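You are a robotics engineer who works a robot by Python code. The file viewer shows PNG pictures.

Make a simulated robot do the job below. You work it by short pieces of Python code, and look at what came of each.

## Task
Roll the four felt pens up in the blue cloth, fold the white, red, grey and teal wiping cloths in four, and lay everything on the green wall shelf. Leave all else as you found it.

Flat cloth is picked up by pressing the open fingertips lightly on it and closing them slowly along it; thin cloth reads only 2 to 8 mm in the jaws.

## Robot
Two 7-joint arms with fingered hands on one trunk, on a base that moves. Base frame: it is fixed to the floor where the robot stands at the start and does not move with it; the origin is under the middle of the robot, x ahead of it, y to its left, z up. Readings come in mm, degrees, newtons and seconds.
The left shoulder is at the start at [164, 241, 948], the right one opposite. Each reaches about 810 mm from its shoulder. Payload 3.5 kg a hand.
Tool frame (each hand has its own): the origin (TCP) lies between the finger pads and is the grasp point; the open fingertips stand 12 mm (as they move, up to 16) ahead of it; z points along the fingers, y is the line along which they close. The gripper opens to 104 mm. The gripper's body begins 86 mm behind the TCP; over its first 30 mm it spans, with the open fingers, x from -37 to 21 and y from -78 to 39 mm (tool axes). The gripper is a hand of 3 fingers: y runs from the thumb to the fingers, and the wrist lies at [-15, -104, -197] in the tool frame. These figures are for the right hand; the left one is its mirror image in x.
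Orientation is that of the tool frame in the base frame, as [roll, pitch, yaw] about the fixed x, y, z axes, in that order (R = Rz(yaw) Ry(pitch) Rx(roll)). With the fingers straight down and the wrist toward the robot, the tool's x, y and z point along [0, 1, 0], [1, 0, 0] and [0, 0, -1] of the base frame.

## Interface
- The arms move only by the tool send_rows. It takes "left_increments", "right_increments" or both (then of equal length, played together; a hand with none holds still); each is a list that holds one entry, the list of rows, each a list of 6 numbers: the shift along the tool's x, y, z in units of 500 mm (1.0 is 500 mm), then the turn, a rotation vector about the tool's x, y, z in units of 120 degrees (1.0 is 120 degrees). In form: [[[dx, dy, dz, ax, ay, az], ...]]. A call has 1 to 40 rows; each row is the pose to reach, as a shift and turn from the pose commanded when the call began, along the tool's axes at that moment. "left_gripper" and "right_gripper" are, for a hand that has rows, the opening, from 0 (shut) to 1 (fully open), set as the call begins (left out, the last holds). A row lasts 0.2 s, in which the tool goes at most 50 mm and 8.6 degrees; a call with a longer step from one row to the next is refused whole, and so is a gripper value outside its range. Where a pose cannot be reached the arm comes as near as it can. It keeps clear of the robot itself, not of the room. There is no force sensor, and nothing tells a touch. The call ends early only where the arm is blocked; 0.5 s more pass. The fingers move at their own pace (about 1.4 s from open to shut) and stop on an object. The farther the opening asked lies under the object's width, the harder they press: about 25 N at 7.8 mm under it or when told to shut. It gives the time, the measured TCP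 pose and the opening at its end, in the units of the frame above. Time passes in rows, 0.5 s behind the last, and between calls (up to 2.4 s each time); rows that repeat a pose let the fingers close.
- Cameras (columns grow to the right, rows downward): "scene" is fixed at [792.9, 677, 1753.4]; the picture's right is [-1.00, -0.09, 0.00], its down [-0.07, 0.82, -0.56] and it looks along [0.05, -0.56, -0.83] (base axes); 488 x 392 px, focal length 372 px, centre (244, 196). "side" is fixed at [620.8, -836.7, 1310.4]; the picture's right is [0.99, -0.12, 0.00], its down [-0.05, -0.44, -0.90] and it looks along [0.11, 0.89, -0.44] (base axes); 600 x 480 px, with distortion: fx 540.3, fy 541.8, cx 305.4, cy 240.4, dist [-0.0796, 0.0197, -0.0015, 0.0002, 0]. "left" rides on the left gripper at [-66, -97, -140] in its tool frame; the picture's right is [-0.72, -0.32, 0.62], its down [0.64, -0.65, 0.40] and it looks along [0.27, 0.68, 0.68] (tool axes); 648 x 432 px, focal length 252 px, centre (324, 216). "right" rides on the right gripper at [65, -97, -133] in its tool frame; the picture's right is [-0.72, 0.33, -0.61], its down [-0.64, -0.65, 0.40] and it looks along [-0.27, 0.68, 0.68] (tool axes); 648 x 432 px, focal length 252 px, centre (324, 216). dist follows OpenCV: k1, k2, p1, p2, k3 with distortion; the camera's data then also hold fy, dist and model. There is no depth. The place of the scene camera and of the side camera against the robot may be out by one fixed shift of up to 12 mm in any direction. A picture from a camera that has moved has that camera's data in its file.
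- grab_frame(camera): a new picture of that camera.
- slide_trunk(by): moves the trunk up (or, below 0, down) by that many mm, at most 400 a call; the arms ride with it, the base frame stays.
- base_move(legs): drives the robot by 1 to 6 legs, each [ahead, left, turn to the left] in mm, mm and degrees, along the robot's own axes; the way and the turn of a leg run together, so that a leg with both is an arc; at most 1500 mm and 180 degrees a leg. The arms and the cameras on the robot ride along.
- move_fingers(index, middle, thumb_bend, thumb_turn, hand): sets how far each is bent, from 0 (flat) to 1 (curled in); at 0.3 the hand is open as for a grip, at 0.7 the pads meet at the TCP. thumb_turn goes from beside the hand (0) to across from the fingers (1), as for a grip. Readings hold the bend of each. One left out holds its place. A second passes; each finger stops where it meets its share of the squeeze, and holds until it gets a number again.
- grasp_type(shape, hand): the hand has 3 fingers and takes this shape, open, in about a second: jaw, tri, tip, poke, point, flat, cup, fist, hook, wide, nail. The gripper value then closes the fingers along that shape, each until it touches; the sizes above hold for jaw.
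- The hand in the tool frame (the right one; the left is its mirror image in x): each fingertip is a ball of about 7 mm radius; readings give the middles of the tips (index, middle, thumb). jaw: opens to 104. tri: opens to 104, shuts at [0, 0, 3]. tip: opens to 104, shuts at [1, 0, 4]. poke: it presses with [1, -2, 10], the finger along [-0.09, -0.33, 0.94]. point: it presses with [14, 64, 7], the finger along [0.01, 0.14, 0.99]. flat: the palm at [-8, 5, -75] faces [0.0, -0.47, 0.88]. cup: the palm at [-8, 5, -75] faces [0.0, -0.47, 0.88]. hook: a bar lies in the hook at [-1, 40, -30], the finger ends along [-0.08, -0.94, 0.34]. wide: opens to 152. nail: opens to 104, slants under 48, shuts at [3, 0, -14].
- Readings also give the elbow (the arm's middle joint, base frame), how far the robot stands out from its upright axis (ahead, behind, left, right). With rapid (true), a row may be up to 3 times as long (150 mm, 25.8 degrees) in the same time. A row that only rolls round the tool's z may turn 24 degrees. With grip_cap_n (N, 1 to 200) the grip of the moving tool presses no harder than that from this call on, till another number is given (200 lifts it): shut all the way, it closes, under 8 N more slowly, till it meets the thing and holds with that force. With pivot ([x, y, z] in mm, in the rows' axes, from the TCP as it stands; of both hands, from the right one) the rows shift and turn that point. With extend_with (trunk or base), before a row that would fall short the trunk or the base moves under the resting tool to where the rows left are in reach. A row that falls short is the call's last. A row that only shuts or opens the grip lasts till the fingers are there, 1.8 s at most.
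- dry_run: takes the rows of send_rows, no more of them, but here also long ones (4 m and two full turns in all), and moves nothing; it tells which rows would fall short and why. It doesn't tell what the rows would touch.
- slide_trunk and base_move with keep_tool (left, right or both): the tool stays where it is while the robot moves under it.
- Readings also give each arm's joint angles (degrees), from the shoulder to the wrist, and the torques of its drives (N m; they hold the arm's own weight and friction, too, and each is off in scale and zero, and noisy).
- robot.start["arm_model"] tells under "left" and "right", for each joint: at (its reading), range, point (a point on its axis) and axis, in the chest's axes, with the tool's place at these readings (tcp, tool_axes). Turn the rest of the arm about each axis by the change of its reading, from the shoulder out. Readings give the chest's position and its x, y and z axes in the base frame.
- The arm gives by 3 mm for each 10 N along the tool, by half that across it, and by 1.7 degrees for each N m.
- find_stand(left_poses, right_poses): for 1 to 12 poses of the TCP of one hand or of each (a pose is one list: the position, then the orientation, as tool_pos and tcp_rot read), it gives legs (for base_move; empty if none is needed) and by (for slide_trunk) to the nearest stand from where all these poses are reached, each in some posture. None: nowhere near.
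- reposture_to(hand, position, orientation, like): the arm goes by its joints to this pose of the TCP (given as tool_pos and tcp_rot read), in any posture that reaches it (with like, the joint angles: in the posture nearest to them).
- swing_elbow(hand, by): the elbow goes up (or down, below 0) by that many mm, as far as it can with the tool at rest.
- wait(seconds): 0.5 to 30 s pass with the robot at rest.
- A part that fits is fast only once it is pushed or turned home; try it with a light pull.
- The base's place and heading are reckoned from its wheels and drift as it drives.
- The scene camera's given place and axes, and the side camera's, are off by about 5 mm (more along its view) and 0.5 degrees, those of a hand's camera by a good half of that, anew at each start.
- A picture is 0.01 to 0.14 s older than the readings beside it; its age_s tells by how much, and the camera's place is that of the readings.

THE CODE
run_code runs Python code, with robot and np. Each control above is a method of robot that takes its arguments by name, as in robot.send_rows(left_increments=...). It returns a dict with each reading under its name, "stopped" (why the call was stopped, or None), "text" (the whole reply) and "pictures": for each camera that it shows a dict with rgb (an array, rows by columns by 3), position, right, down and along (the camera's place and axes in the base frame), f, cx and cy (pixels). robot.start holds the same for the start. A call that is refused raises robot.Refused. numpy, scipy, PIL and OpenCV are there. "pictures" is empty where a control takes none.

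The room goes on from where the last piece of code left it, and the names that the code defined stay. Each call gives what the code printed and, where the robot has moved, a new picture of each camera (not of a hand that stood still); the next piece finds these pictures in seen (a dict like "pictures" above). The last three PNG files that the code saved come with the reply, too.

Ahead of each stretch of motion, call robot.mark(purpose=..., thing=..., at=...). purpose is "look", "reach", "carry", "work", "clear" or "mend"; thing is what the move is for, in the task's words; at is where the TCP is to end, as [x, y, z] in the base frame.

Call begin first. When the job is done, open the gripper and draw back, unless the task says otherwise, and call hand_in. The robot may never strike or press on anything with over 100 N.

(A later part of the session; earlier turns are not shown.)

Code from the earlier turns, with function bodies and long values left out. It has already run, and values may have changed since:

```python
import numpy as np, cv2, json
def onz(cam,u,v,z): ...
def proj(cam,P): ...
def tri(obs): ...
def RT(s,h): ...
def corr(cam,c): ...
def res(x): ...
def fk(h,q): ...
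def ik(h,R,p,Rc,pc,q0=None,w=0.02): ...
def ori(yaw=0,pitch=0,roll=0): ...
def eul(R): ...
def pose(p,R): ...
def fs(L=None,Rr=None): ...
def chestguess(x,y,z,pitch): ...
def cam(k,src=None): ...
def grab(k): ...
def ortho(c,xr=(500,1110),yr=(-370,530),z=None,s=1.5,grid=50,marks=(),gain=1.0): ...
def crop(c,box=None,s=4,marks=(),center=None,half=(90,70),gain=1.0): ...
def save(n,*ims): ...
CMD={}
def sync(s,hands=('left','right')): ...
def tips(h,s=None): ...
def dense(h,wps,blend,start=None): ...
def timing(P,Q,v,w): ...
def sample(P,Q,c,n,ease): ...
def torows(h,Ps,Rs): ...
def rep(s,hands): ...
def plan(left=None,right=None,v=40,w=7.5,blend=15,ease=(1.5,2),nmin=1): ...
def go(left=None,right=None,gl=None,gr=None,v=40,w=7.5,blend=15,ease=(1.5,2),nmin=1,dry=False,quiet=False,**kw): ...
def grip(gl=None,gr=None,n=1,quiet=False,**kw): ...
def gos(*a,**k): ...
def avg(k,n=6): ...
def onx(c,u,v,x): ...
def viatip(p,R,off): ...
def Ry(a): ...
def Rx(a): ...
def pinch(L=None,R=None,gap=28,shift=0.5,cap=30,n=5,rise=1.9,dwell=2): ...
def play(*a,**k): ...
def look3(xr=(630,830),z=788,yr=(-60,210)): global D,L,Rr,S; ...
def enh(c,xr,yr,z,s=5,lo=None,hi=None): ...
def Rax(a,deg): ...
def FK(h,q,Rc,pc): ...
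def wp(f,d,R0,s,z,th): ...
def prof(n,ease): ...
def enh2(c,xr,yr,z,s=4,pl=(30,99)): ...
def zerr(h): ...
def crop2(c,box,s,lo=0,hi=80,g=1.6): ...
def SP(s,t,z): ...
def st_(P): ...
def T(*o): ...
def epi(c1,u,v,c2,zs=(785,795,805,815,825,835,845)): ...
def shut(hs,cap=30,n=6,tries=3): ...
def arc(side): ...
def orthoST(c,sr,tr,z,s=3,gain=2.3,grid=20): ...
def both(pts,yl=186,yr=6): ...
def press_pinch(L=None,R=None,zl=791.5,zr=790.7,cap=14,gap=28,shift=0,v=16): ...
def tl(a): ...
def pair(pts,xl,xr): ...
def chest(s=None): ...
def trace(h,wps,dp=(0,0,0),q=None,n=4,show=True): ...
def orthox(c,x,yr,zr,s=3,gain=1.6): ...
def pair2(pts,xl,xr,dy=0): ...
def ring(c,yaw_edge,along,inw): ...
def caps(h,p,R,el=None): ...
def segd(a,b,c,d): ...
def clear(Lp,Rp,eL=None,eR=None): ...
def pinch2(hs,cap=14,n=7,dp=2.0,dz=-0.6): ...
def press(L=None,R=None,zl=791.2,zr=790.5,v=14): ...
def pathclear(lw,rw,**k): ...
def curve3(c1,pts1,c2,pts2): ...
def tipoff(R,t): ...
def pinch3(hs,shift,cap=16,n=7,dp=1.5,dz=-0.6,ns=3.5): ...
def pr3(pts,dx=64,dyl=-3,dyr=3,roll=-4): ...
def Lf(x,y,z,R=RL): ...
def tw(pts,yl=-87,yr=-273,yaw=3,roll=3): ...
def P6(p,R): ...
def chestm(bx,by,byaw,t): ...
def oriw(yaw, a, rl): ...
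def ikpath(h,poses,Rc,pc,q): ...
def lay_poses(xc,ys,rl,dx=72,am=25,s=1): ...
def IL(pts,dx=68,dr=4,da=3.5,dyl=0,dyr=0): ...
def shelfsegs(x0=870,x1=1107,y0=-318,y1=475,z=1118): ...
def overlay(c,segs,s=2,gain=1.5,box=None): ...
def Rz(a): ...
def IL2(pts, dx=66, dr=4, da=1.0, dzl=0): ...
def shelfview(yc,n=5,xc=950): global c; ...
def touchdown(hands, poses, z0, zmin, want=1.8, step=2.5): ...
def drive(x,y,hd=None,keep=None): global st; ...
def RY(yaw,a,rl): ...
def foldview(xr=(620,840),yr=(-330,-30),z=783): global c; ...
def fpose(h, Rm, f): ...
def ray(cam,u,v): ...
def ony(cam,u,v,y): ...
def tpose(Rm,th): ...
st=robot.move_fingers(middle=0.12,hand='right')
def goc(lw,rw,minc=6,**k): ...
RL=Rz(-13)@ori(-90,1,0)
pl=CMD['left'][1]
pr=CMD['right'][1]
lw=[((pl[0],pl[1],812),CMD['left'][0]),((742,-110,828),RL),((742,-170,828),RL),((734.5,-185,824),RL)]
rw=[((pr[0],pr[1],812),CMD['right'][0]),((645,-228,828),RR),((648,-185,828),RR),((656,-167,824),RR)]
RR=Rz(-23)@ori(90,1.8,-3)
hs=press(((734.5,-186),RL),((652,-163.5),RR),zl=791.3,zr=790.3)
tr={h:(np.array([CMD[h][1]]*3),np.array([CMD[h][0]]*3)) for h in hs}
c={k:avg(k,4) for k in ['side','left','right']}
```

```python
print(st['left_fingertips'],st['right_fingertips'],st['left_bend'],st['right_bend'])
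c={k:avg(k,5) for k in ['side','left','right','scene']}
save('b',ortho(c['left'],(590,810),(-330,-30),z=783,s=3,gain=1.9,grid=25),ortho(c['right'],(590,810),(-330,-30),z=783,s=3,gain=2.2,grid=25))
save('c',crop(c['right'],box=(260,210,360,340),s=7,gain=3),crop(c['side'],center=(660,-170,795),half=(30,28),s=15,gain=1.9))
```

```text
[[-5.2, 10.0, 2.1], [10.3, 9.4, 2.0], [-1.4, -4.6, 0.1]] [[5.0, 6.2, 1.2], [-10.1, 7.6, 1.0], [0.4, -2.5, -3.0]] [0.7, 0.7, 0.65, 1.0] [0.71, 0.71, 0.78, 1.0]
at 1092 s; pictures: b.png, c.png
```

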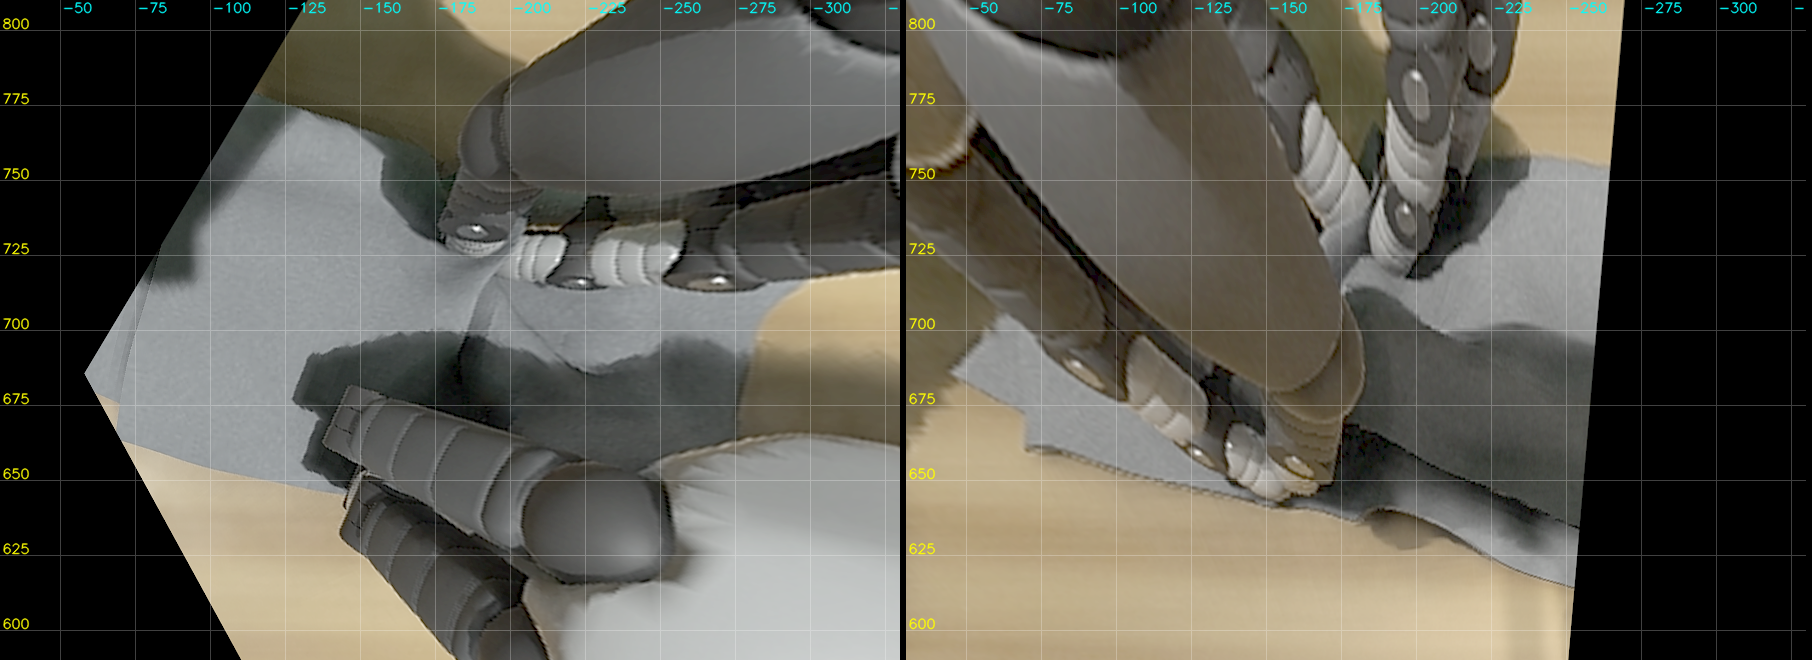

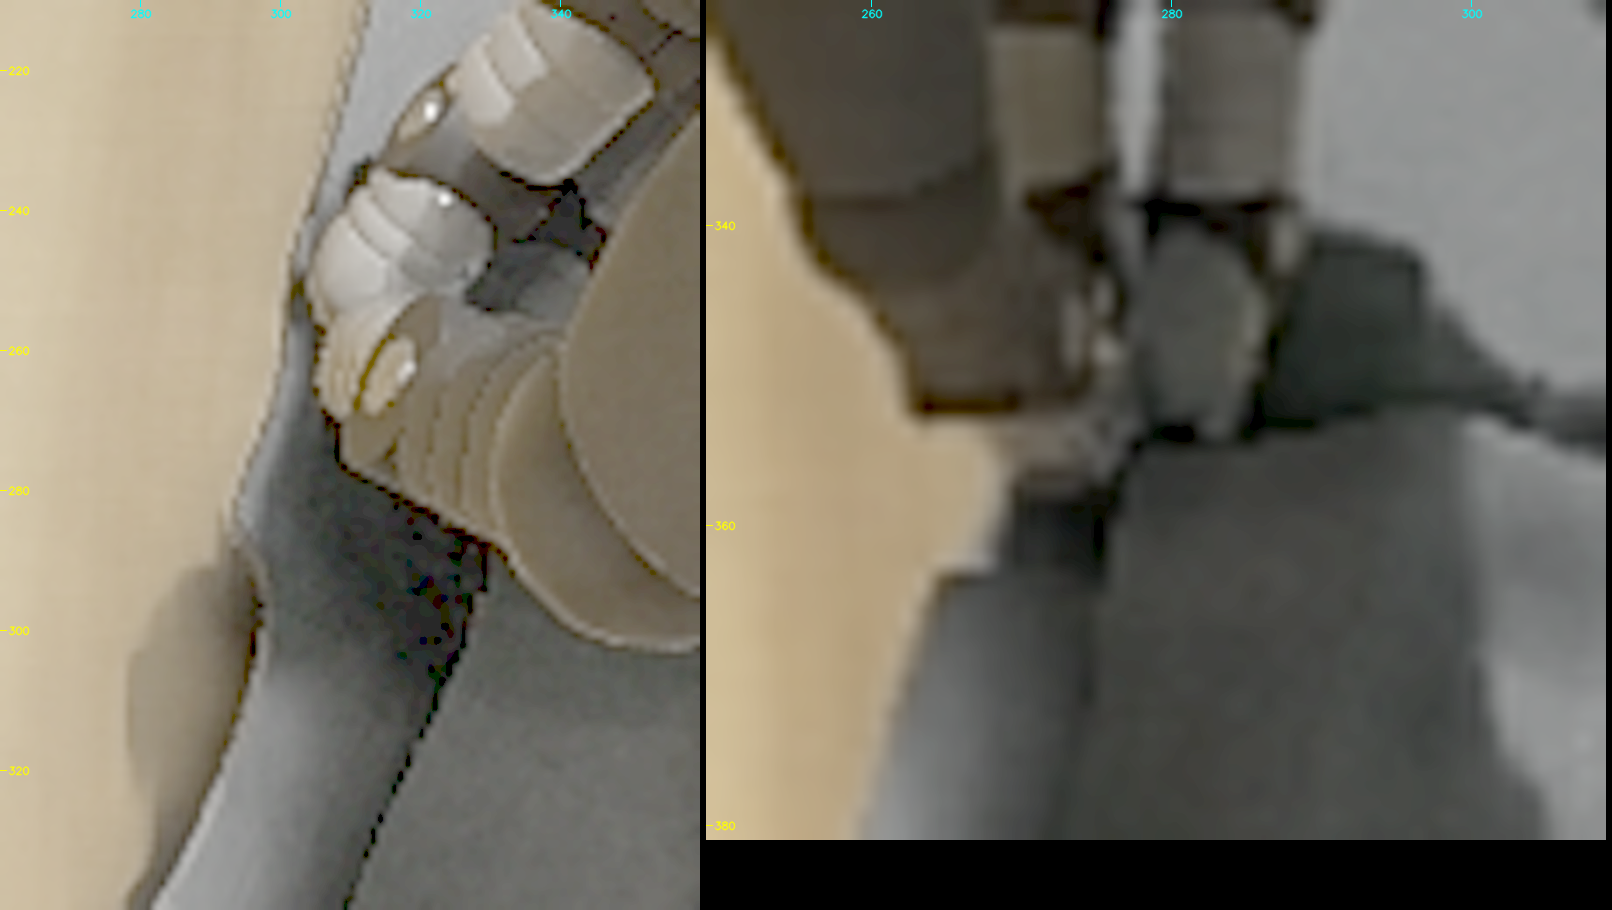

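```python
robot.mark(purpose='mend',thing='grey wiping cloth',at=[680,-95,828])
gos([((734.5,-186,800),RL)],[((652,-163.5,800),RR)],gl=26,gr=26,v=3,nmin=3,quiet=True,grip_cap_n=200)
RLa=Rz(-14)@ori(-90,9,0);RRa=Rz(-16)@ori(90,9,0)
lw=[((736,-184,826),RL),((738,-105,832),RLa),((678,-100,828),RLa)]
rw=[((650,-165,826),RR),((640,-232,832),RRa),((640,-232,828),RRa)]
goc(lw,rw,gl=12,gr=12,v=16,w=6,blend=10,minc=0)
foldview(xr=(590,810))
```

```text
clear (13, 'f2', 'f2', 8)
left p [ 677.7 -100.   828.3] err [-0.3 -0.   0.3] rot err 0.1 w 12.0 q [67, 20, -89, 75, 110, -48, -68] tipz [826.3 826.  823.2]
right p [ 639.7 -231.6  828.8] err [-0.3  0.4  0.8] rot err 0.1 w 10.6 q [79, 56, -114, 108, 104, -16, -46] tipz [827.1 826.7 823.3]
at 1097 s; pictures: scene, right, left, side, a.png, b.png
```

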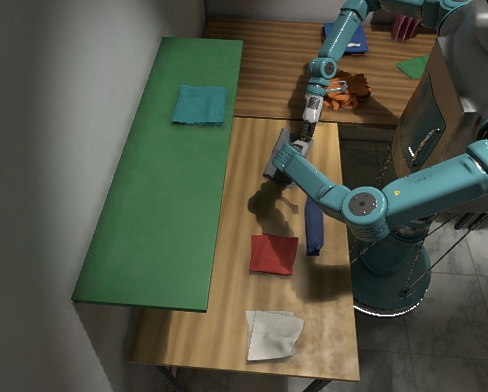

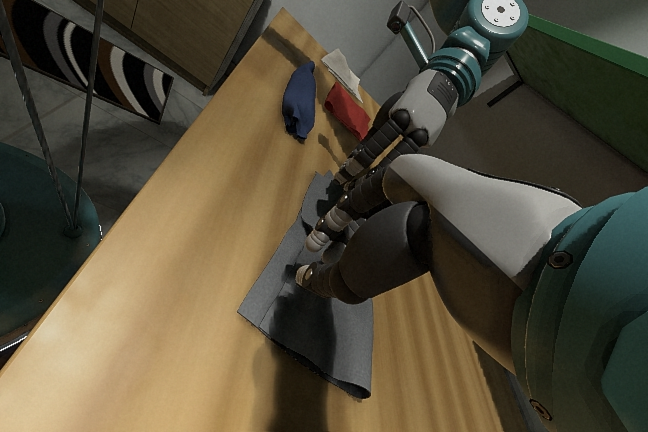

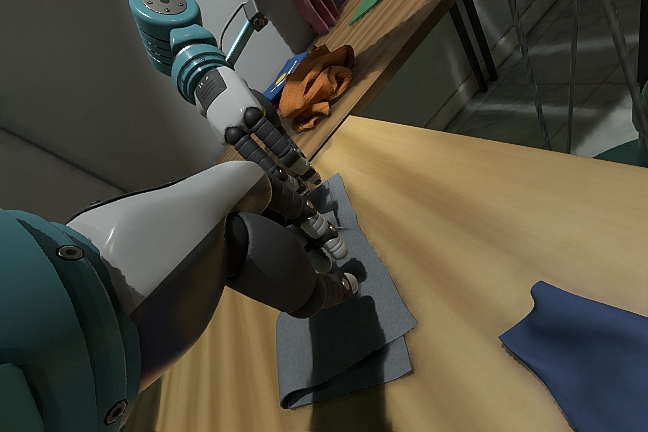

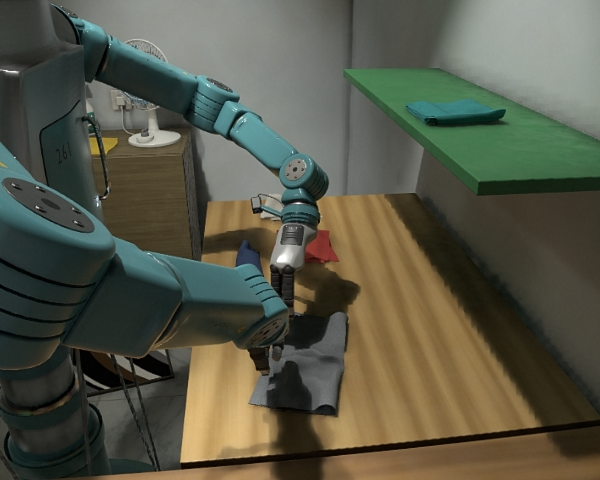

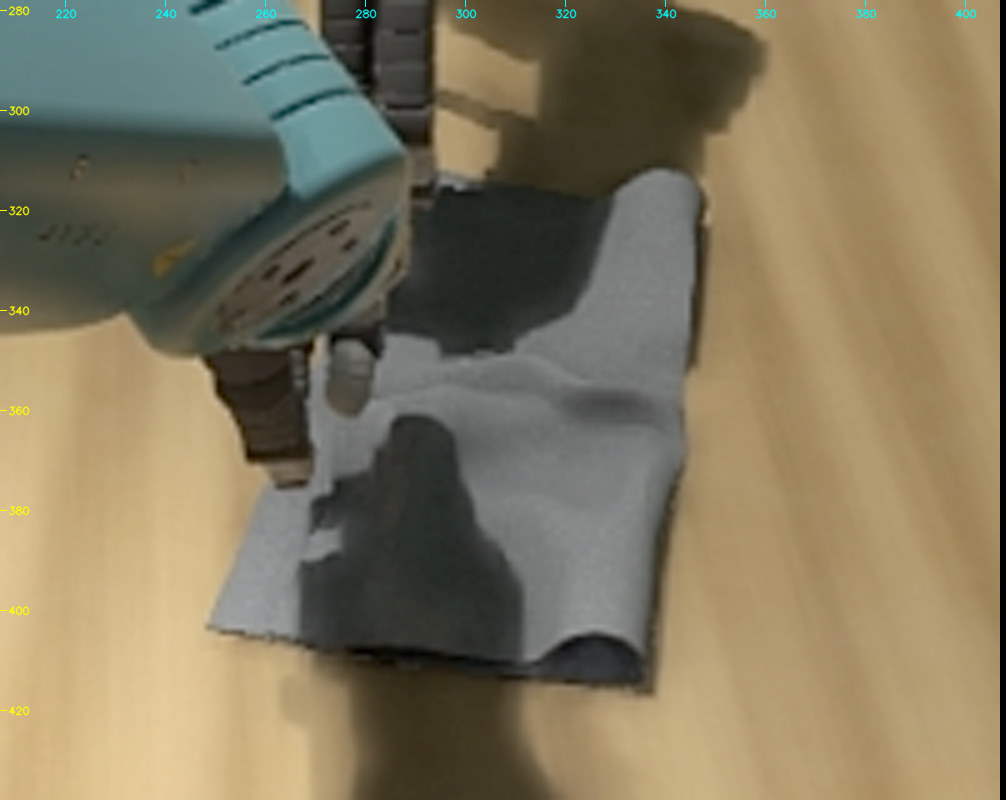

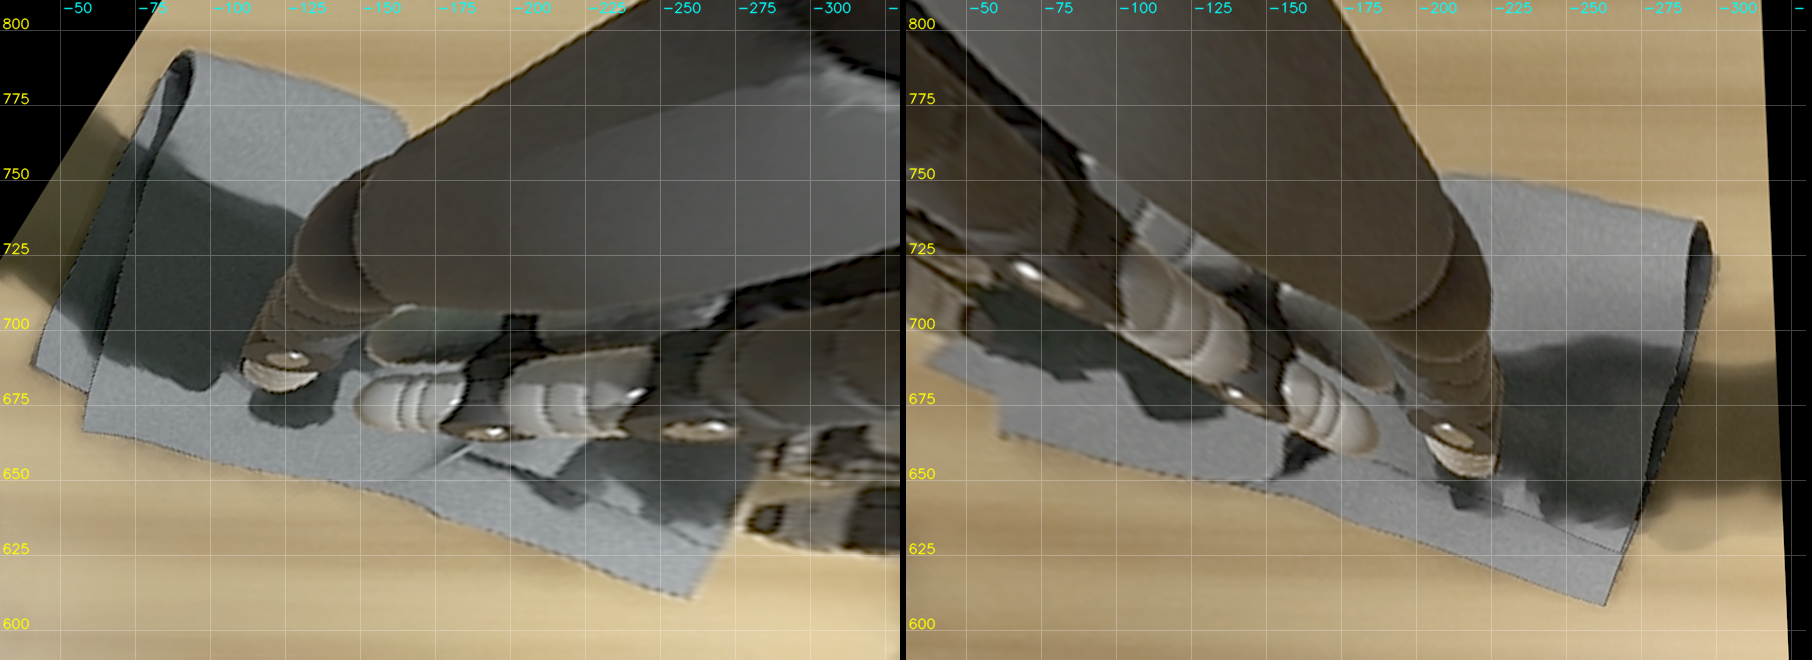

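```python
robot.mark(purpose='mend',thing='grey wiping cloth',at=[692,-78,792.5])
RLa=Rz(-12)@ori(-90,1.8,0);RRa=Rz(-18)@ori(90,1.8,0)
goc([((680,-97,810),RLa),((680,-97,799),RLa)],[((654,-241,810),RRa),((654,-241,799),RRa)],v=10,w=6,blend=6,ease=(1.5,3),minc=0,quiet=True)
go([((680,-97,792.4),RLa)],[((654,-241,790.0),RRa)],v=4,ease=(1,2))
print([round(zerr(h),1) for h in ('left','right')])
go([((692.5,-76,792.5),Rz(-21)@ori(-90,1.8,0))],[((654,-241,790.0),RRa)],v=4,w=3,ease=(1,1))
print([round(zerr(h),1) for h in ('left','right')],tips('left'),tips('right'))
foldview(xr=(590,810))
```

```text
clear (15, 'f2', 'f2', 1)
left p [679.4 -96.9 794. ] err [-0.6  0.1  1.6] rot err 0.1 w 12.0 q [68, 16, -94, 71, 103, -46, -61] tipz [790.3 789.9 790.7]
right p [ 654.2 -240.9  793.9] err [0.2 0.1 3.9] rot err 0.3 w 10.9 q [83, 49, -122, 101, 93, -14, -31] tipz [790.5 790.2 790.1]
[np.float64(1.6), np.float64(3.9)]
left p [691.6 -77.  794.1] err [-0.9 -1.   1.6] rot err 0.2 w 12.9 q [68, 15, -92, 64, 109, -55, -77] tipz [790.4 790.  790.8]
right p [ 653.8 -240.   792. ] err [-0.2  1.   2. ] rot err 0.3 w 9.0 q [83, 48, -122, 101, 93, -14, -31] tipz [788.9 789.2 790.9]
[np.float64(1.6), np.float64(2.0)] [[681.4 -87.3 790.4]
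 [696.6 -93.5 790. ]
 [696.3 -64.  790.8]] [[ 651.1 -231.8  788.9]
 [ 668.  -234.2  789.2]
 [ 650.3 -246.   790.9]]
at 1101 s; pictures: scene, right, left, side, a.png, b.png
```

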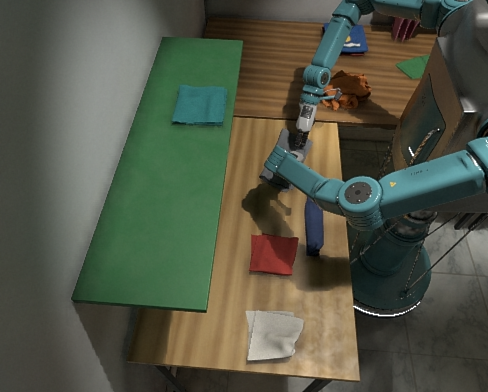

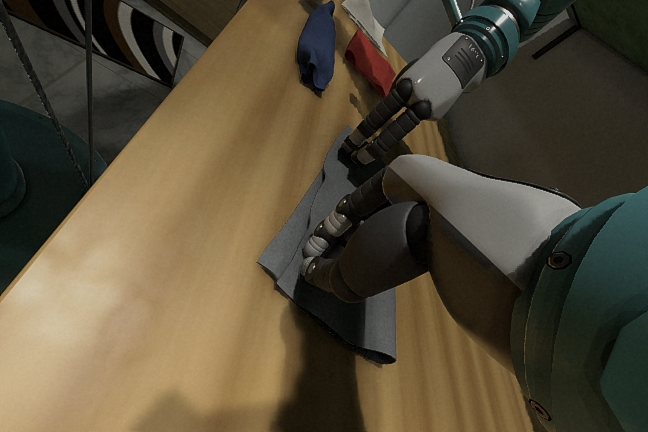

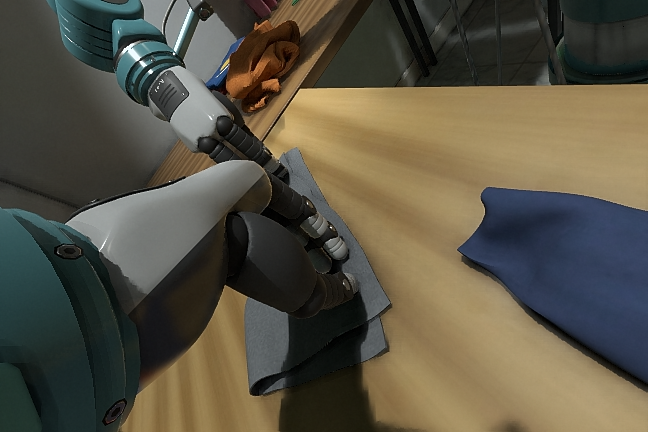

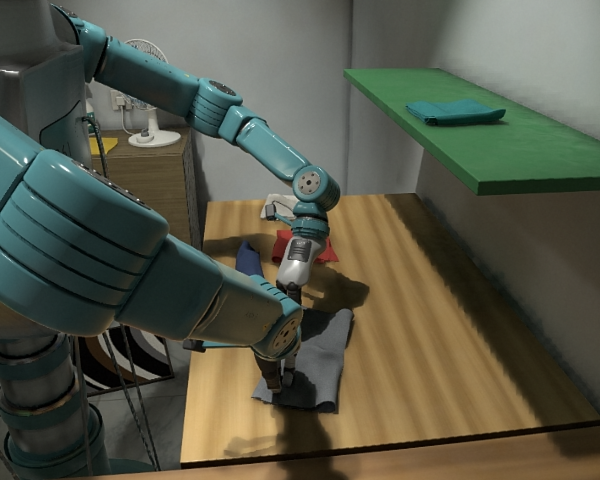

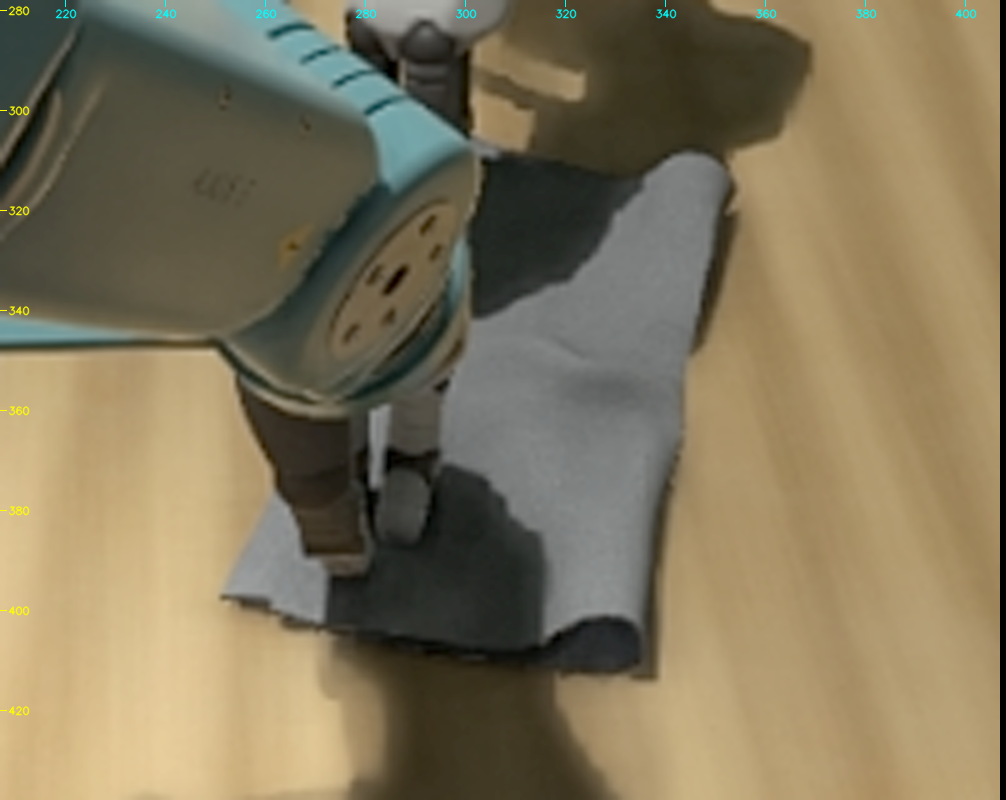

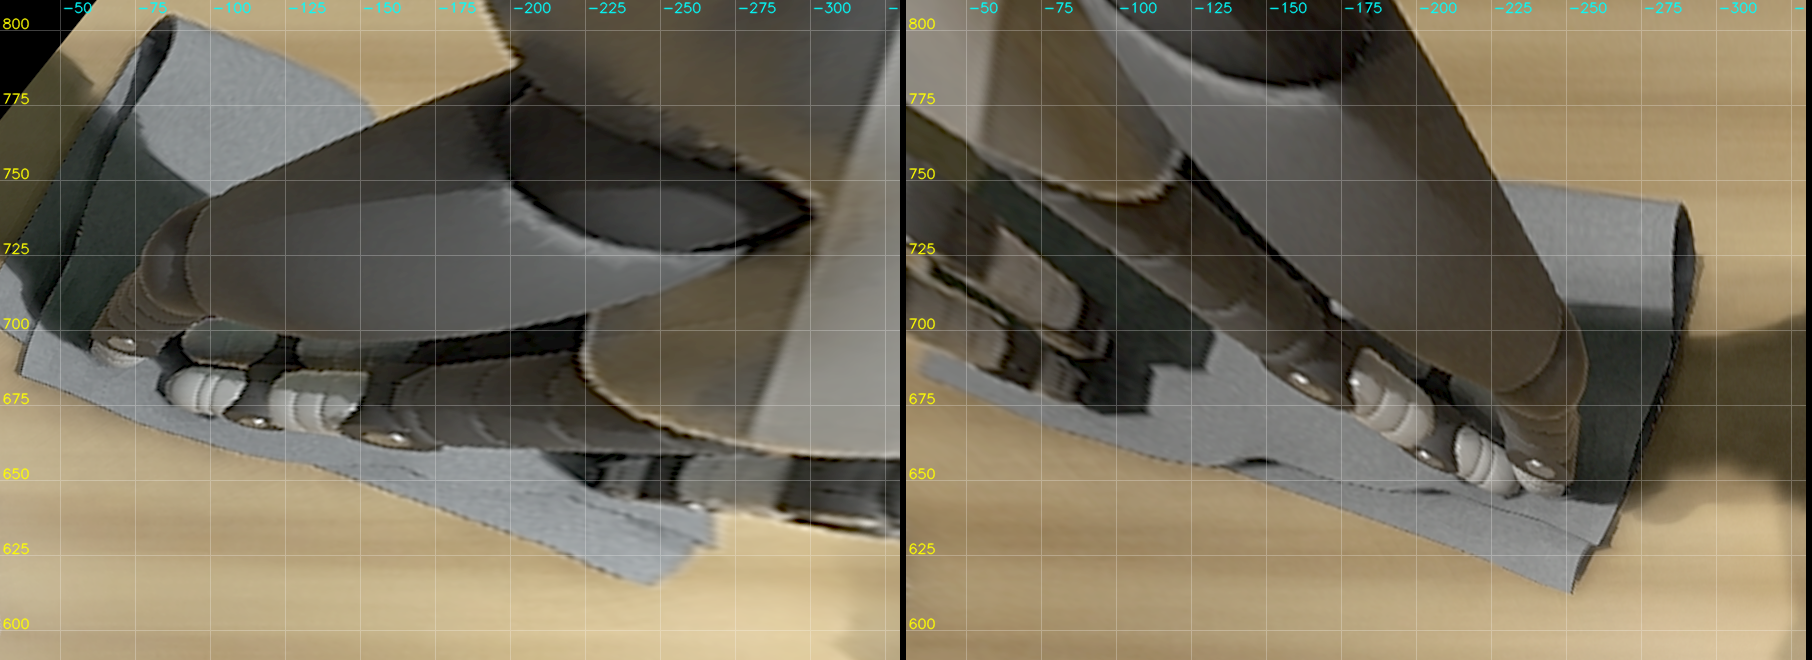

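```python
robot.mark(purpose='mend',thing='grey wiping cloth',at=[637,-228,790])
RRa=Rz(-18)@ori(90,1.3,-1)
gos(None,[((654,-241,800),RRa),((640,-230,803),RRa),((638,-228,798),RRa)],gr=26,v=6,blend=3,quiet=True)
go(None,[((638,-228,789.6),RRa)],v=4,ease=(1,2))
print([round(zerr(h),1) for h in ('left','right')])
go([((699,-63,792.8),Rz(-26)@ori(-90,1.8,0))],None,v=4,w=3,ease=(1,1))
print([round(zerr(h),1) for h in ('left','right')],tips('left'),tips('right'))
foldview(xr=(590,830),yr=(-310,10))
```

```text
right p [ 637.8 -226.8  793.4] err [-0.2  1.2  3.8] rot err 0.2 w 26.3 q [80, 49, -118, 106, 71, -17, -11] tipz [789.4 789.4 789.9]
[np.float64(1.6), np.float64(3.8)]
left p [698.1 -63.4 793.6] err [-0.9 -0.4  0.8] rot err 0.3 w 10.1 q [68, 14, -90, 59, 111, -60, -85] tipz [790.5 790.6 791.7]
[np.float64(0.8), np.float64(3.7)] [[688.2 -70.4 790.5]
 [702.7 -79.1 790.6]
 [701.3 -53.6 791.7]] [[ 638.7 -206.1  789.3]
 [ 655.1 -211.3  789.3]
 [ 632.4 -246.6  789.4]]
at 1106 s; pictures: scene, right, left, side, a.png, b.png
```

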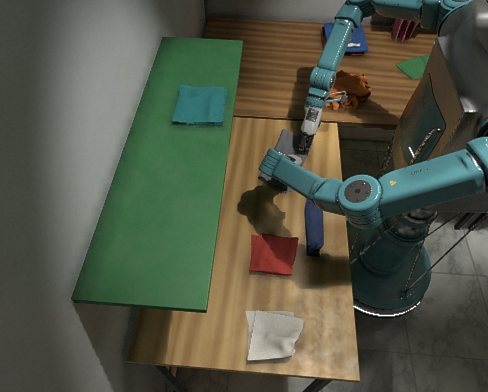

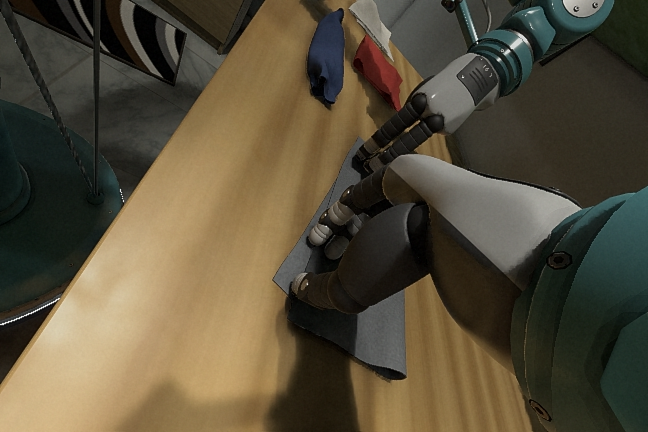

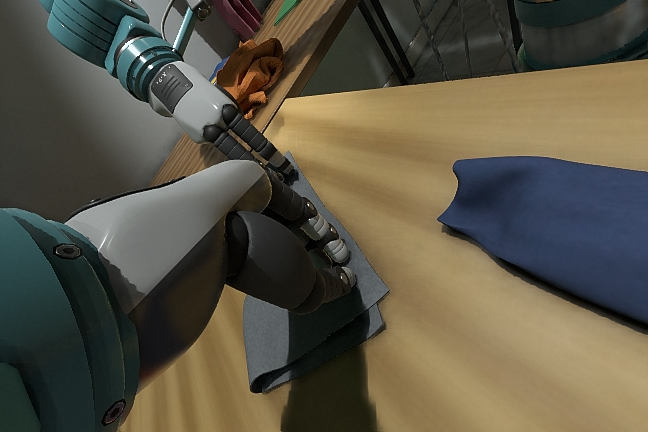

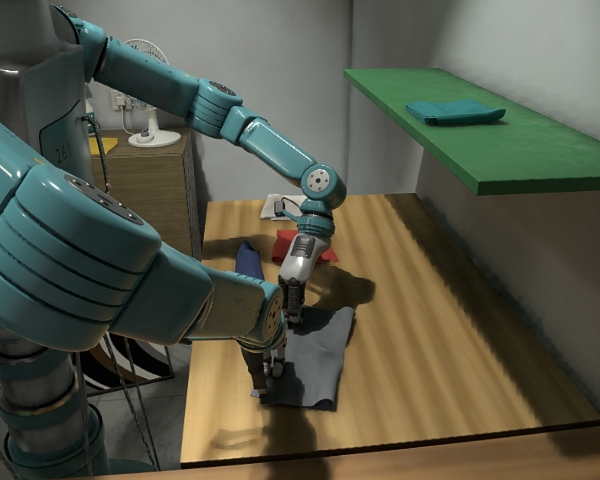

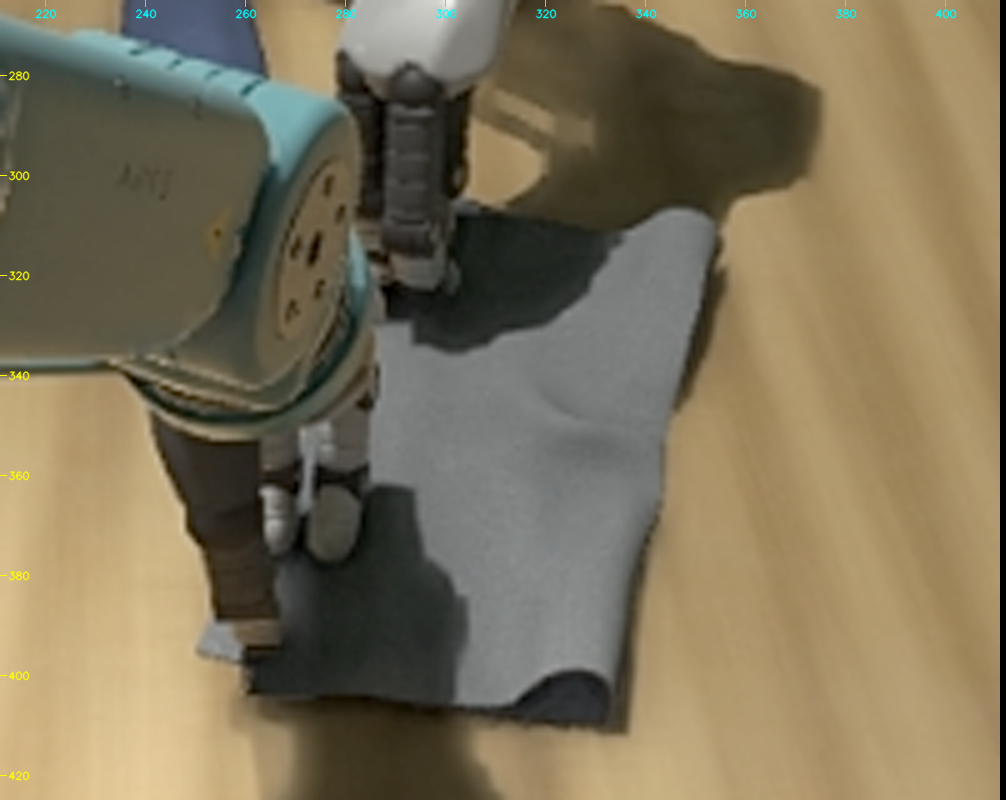

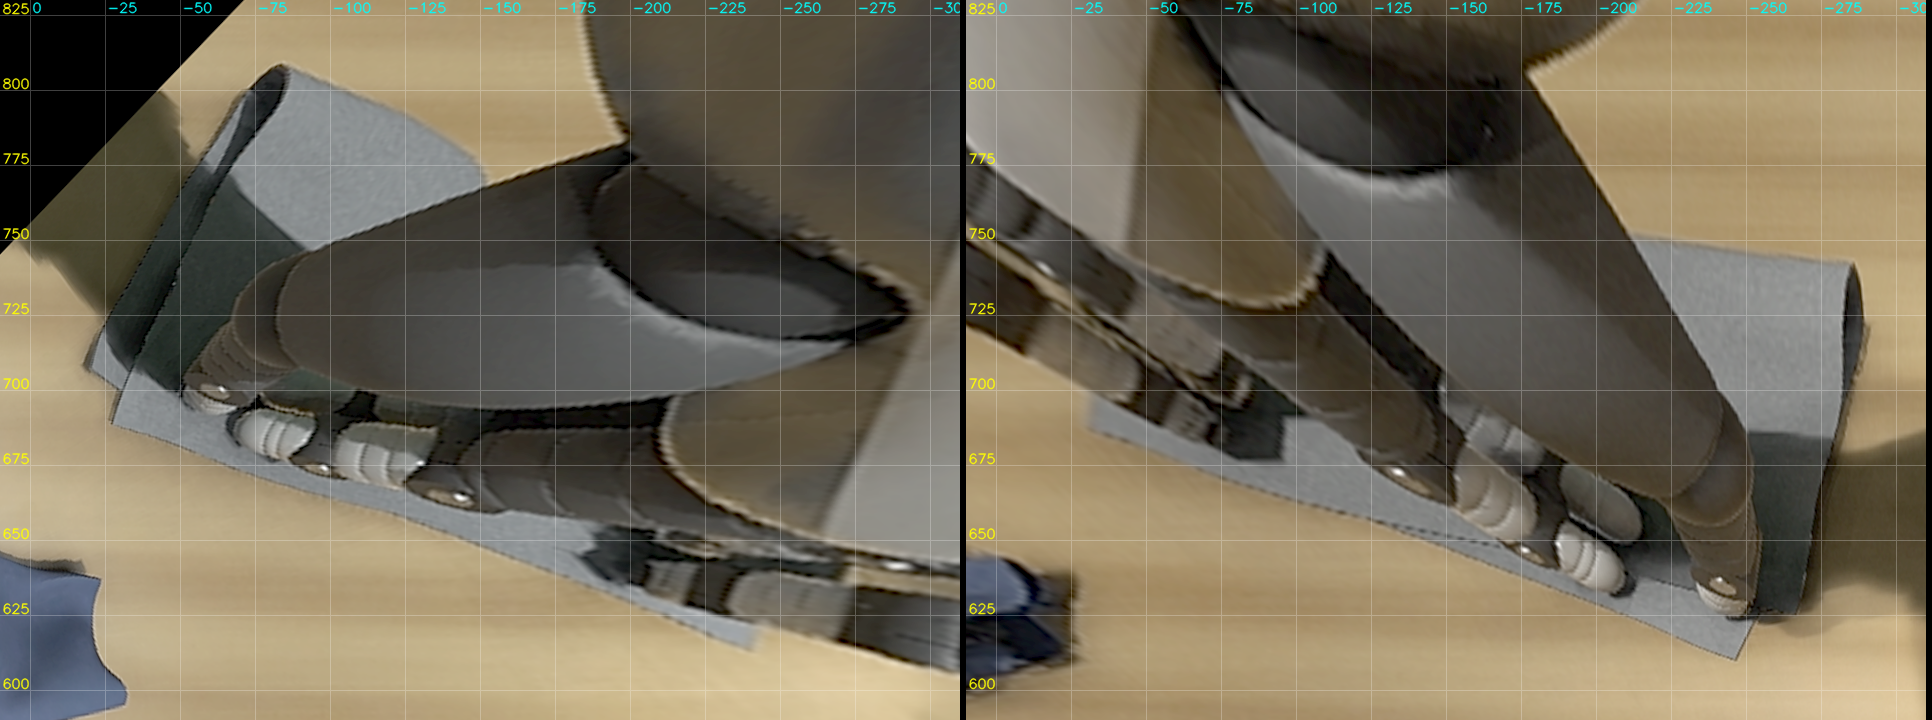

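```python
RRa=Rz(-24)@ori(90,3.3,-14)
gos(None,[((638,-228,801),CMD['right'][0]),((633,-216,810),RRa)],v=6,w=6,blend=3)
print(tips('right'))
c={k:avg(k,4) for k in ['side','left','right']}
save('b',ortho(c['left'],(590,830),(-310,10),z=783,s=2.8,gain=1.9,grid=25),ortho(c['right'],(590,720),(-290,-160),z=783,s=6,gain=2.4,grid=10))
```

```text
right p [ 633.2 -215.   810.6] err [0.2 1.  0.6] rot err 0.4 w 26.9 q [58, 55, -96, 119, 22, -34, 21] tipz [806.2 810.1 807. ]
[[ 637.4 -194.3  806.2]
 [ 652.6 -201.3  810.1]
 [ 626.1 -234.3  807. ]]
at 1108 s; pictures: scene, right, side, b.png
```

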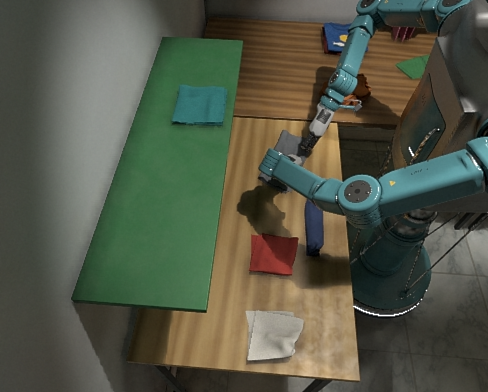

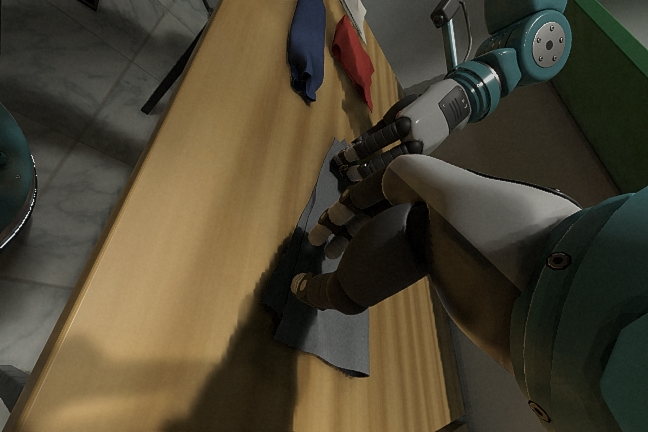

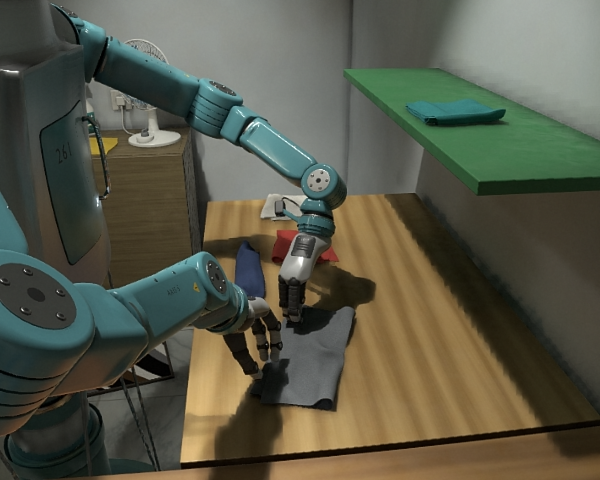

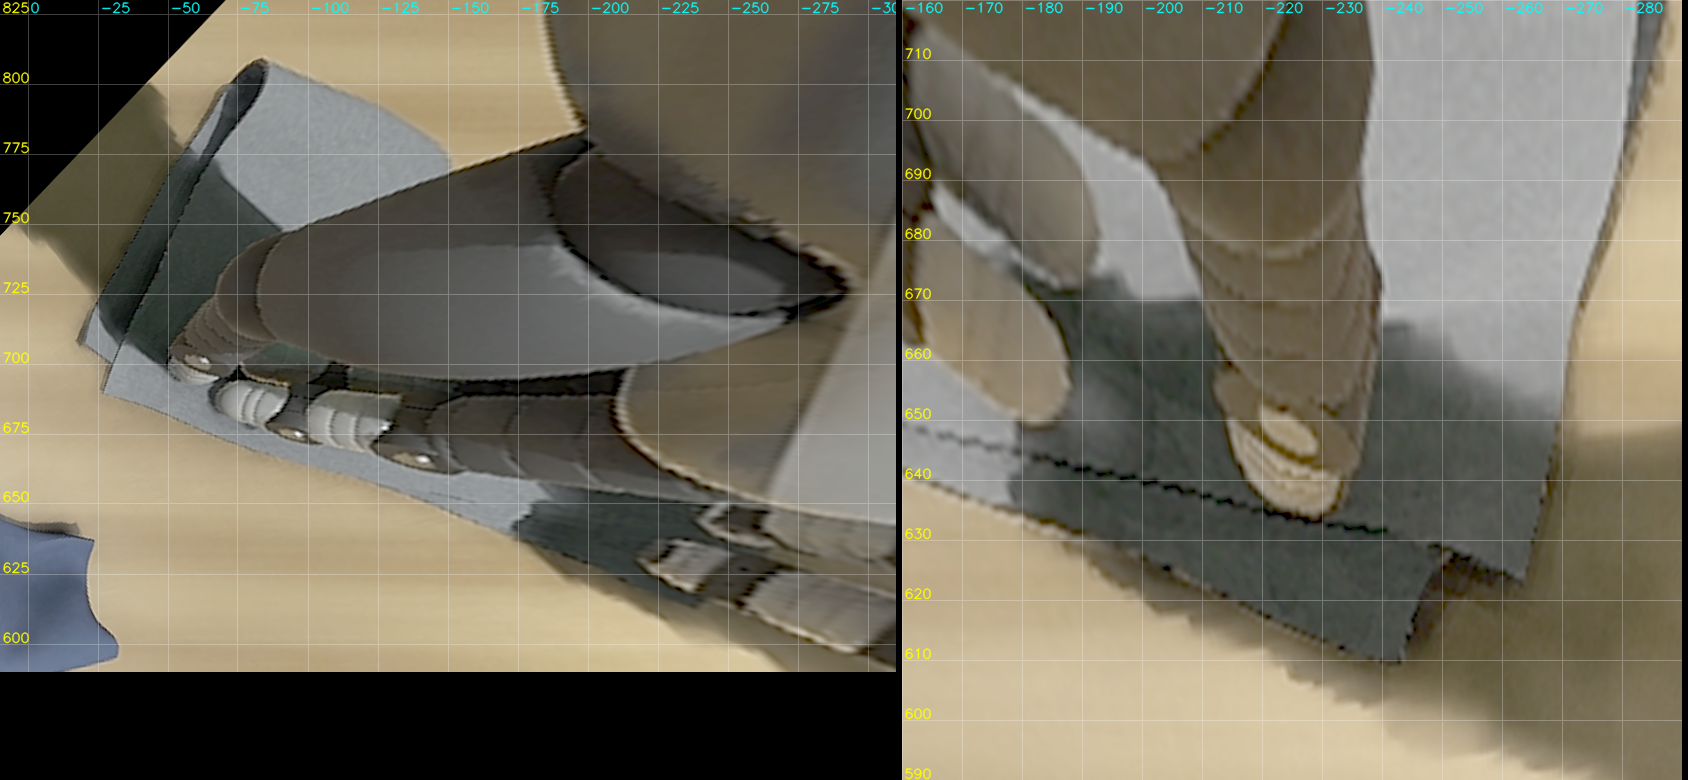

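```python
gos(None,[((628.5,-215,799),RRa)],v=6,ease=(1,2),quiet=True)
go(None,[((628.5,-215,788.8),RRa)],v=4,ease=(1,2))
print([round(zerr(h),1) for h in ('left','right')])
go([((714,-53,792.2),Rz(-33)@ori(-90,1.8,0))],None,v=4,w=3,ease=(1,1))
print([round(zerr(h),1) for h in ('left','right')],tips('left'),tips('right'))
foldview(xr=(590,830),yr=(-310,10))
```

```text
right p [ 627.7 -213.5  793.6] err [-0.8  1.5  4.8] rot err 0.3 w 25.8 q [55, 53, -95, 117, 19, -33, 22] tipz [789.1 793.  789.8]
[np.float64(1.1), np.float64(4.8)]
left p [712.4 -54.  793.9] err [-1.6 -1.   1.7] rot err 0.4 w 8.7 q [68, 8, -88, 46, 113, -69, -97] tipz [790.7 790.7 791.5]
[np.float64(1.7), np.float64(4.6)] [[700.8 -59.6 790.7]
 [716.  -69.1 790.7]
 [716.6 -45.4 791.5]] [[ 632.3 -193.2  788.9]
 [ 647.5 -200.2  792.8]
 [ 619.9 -233.4  788.8]]
at 1111 s; pictures: scene, right, left, side, a.png, b.png
```

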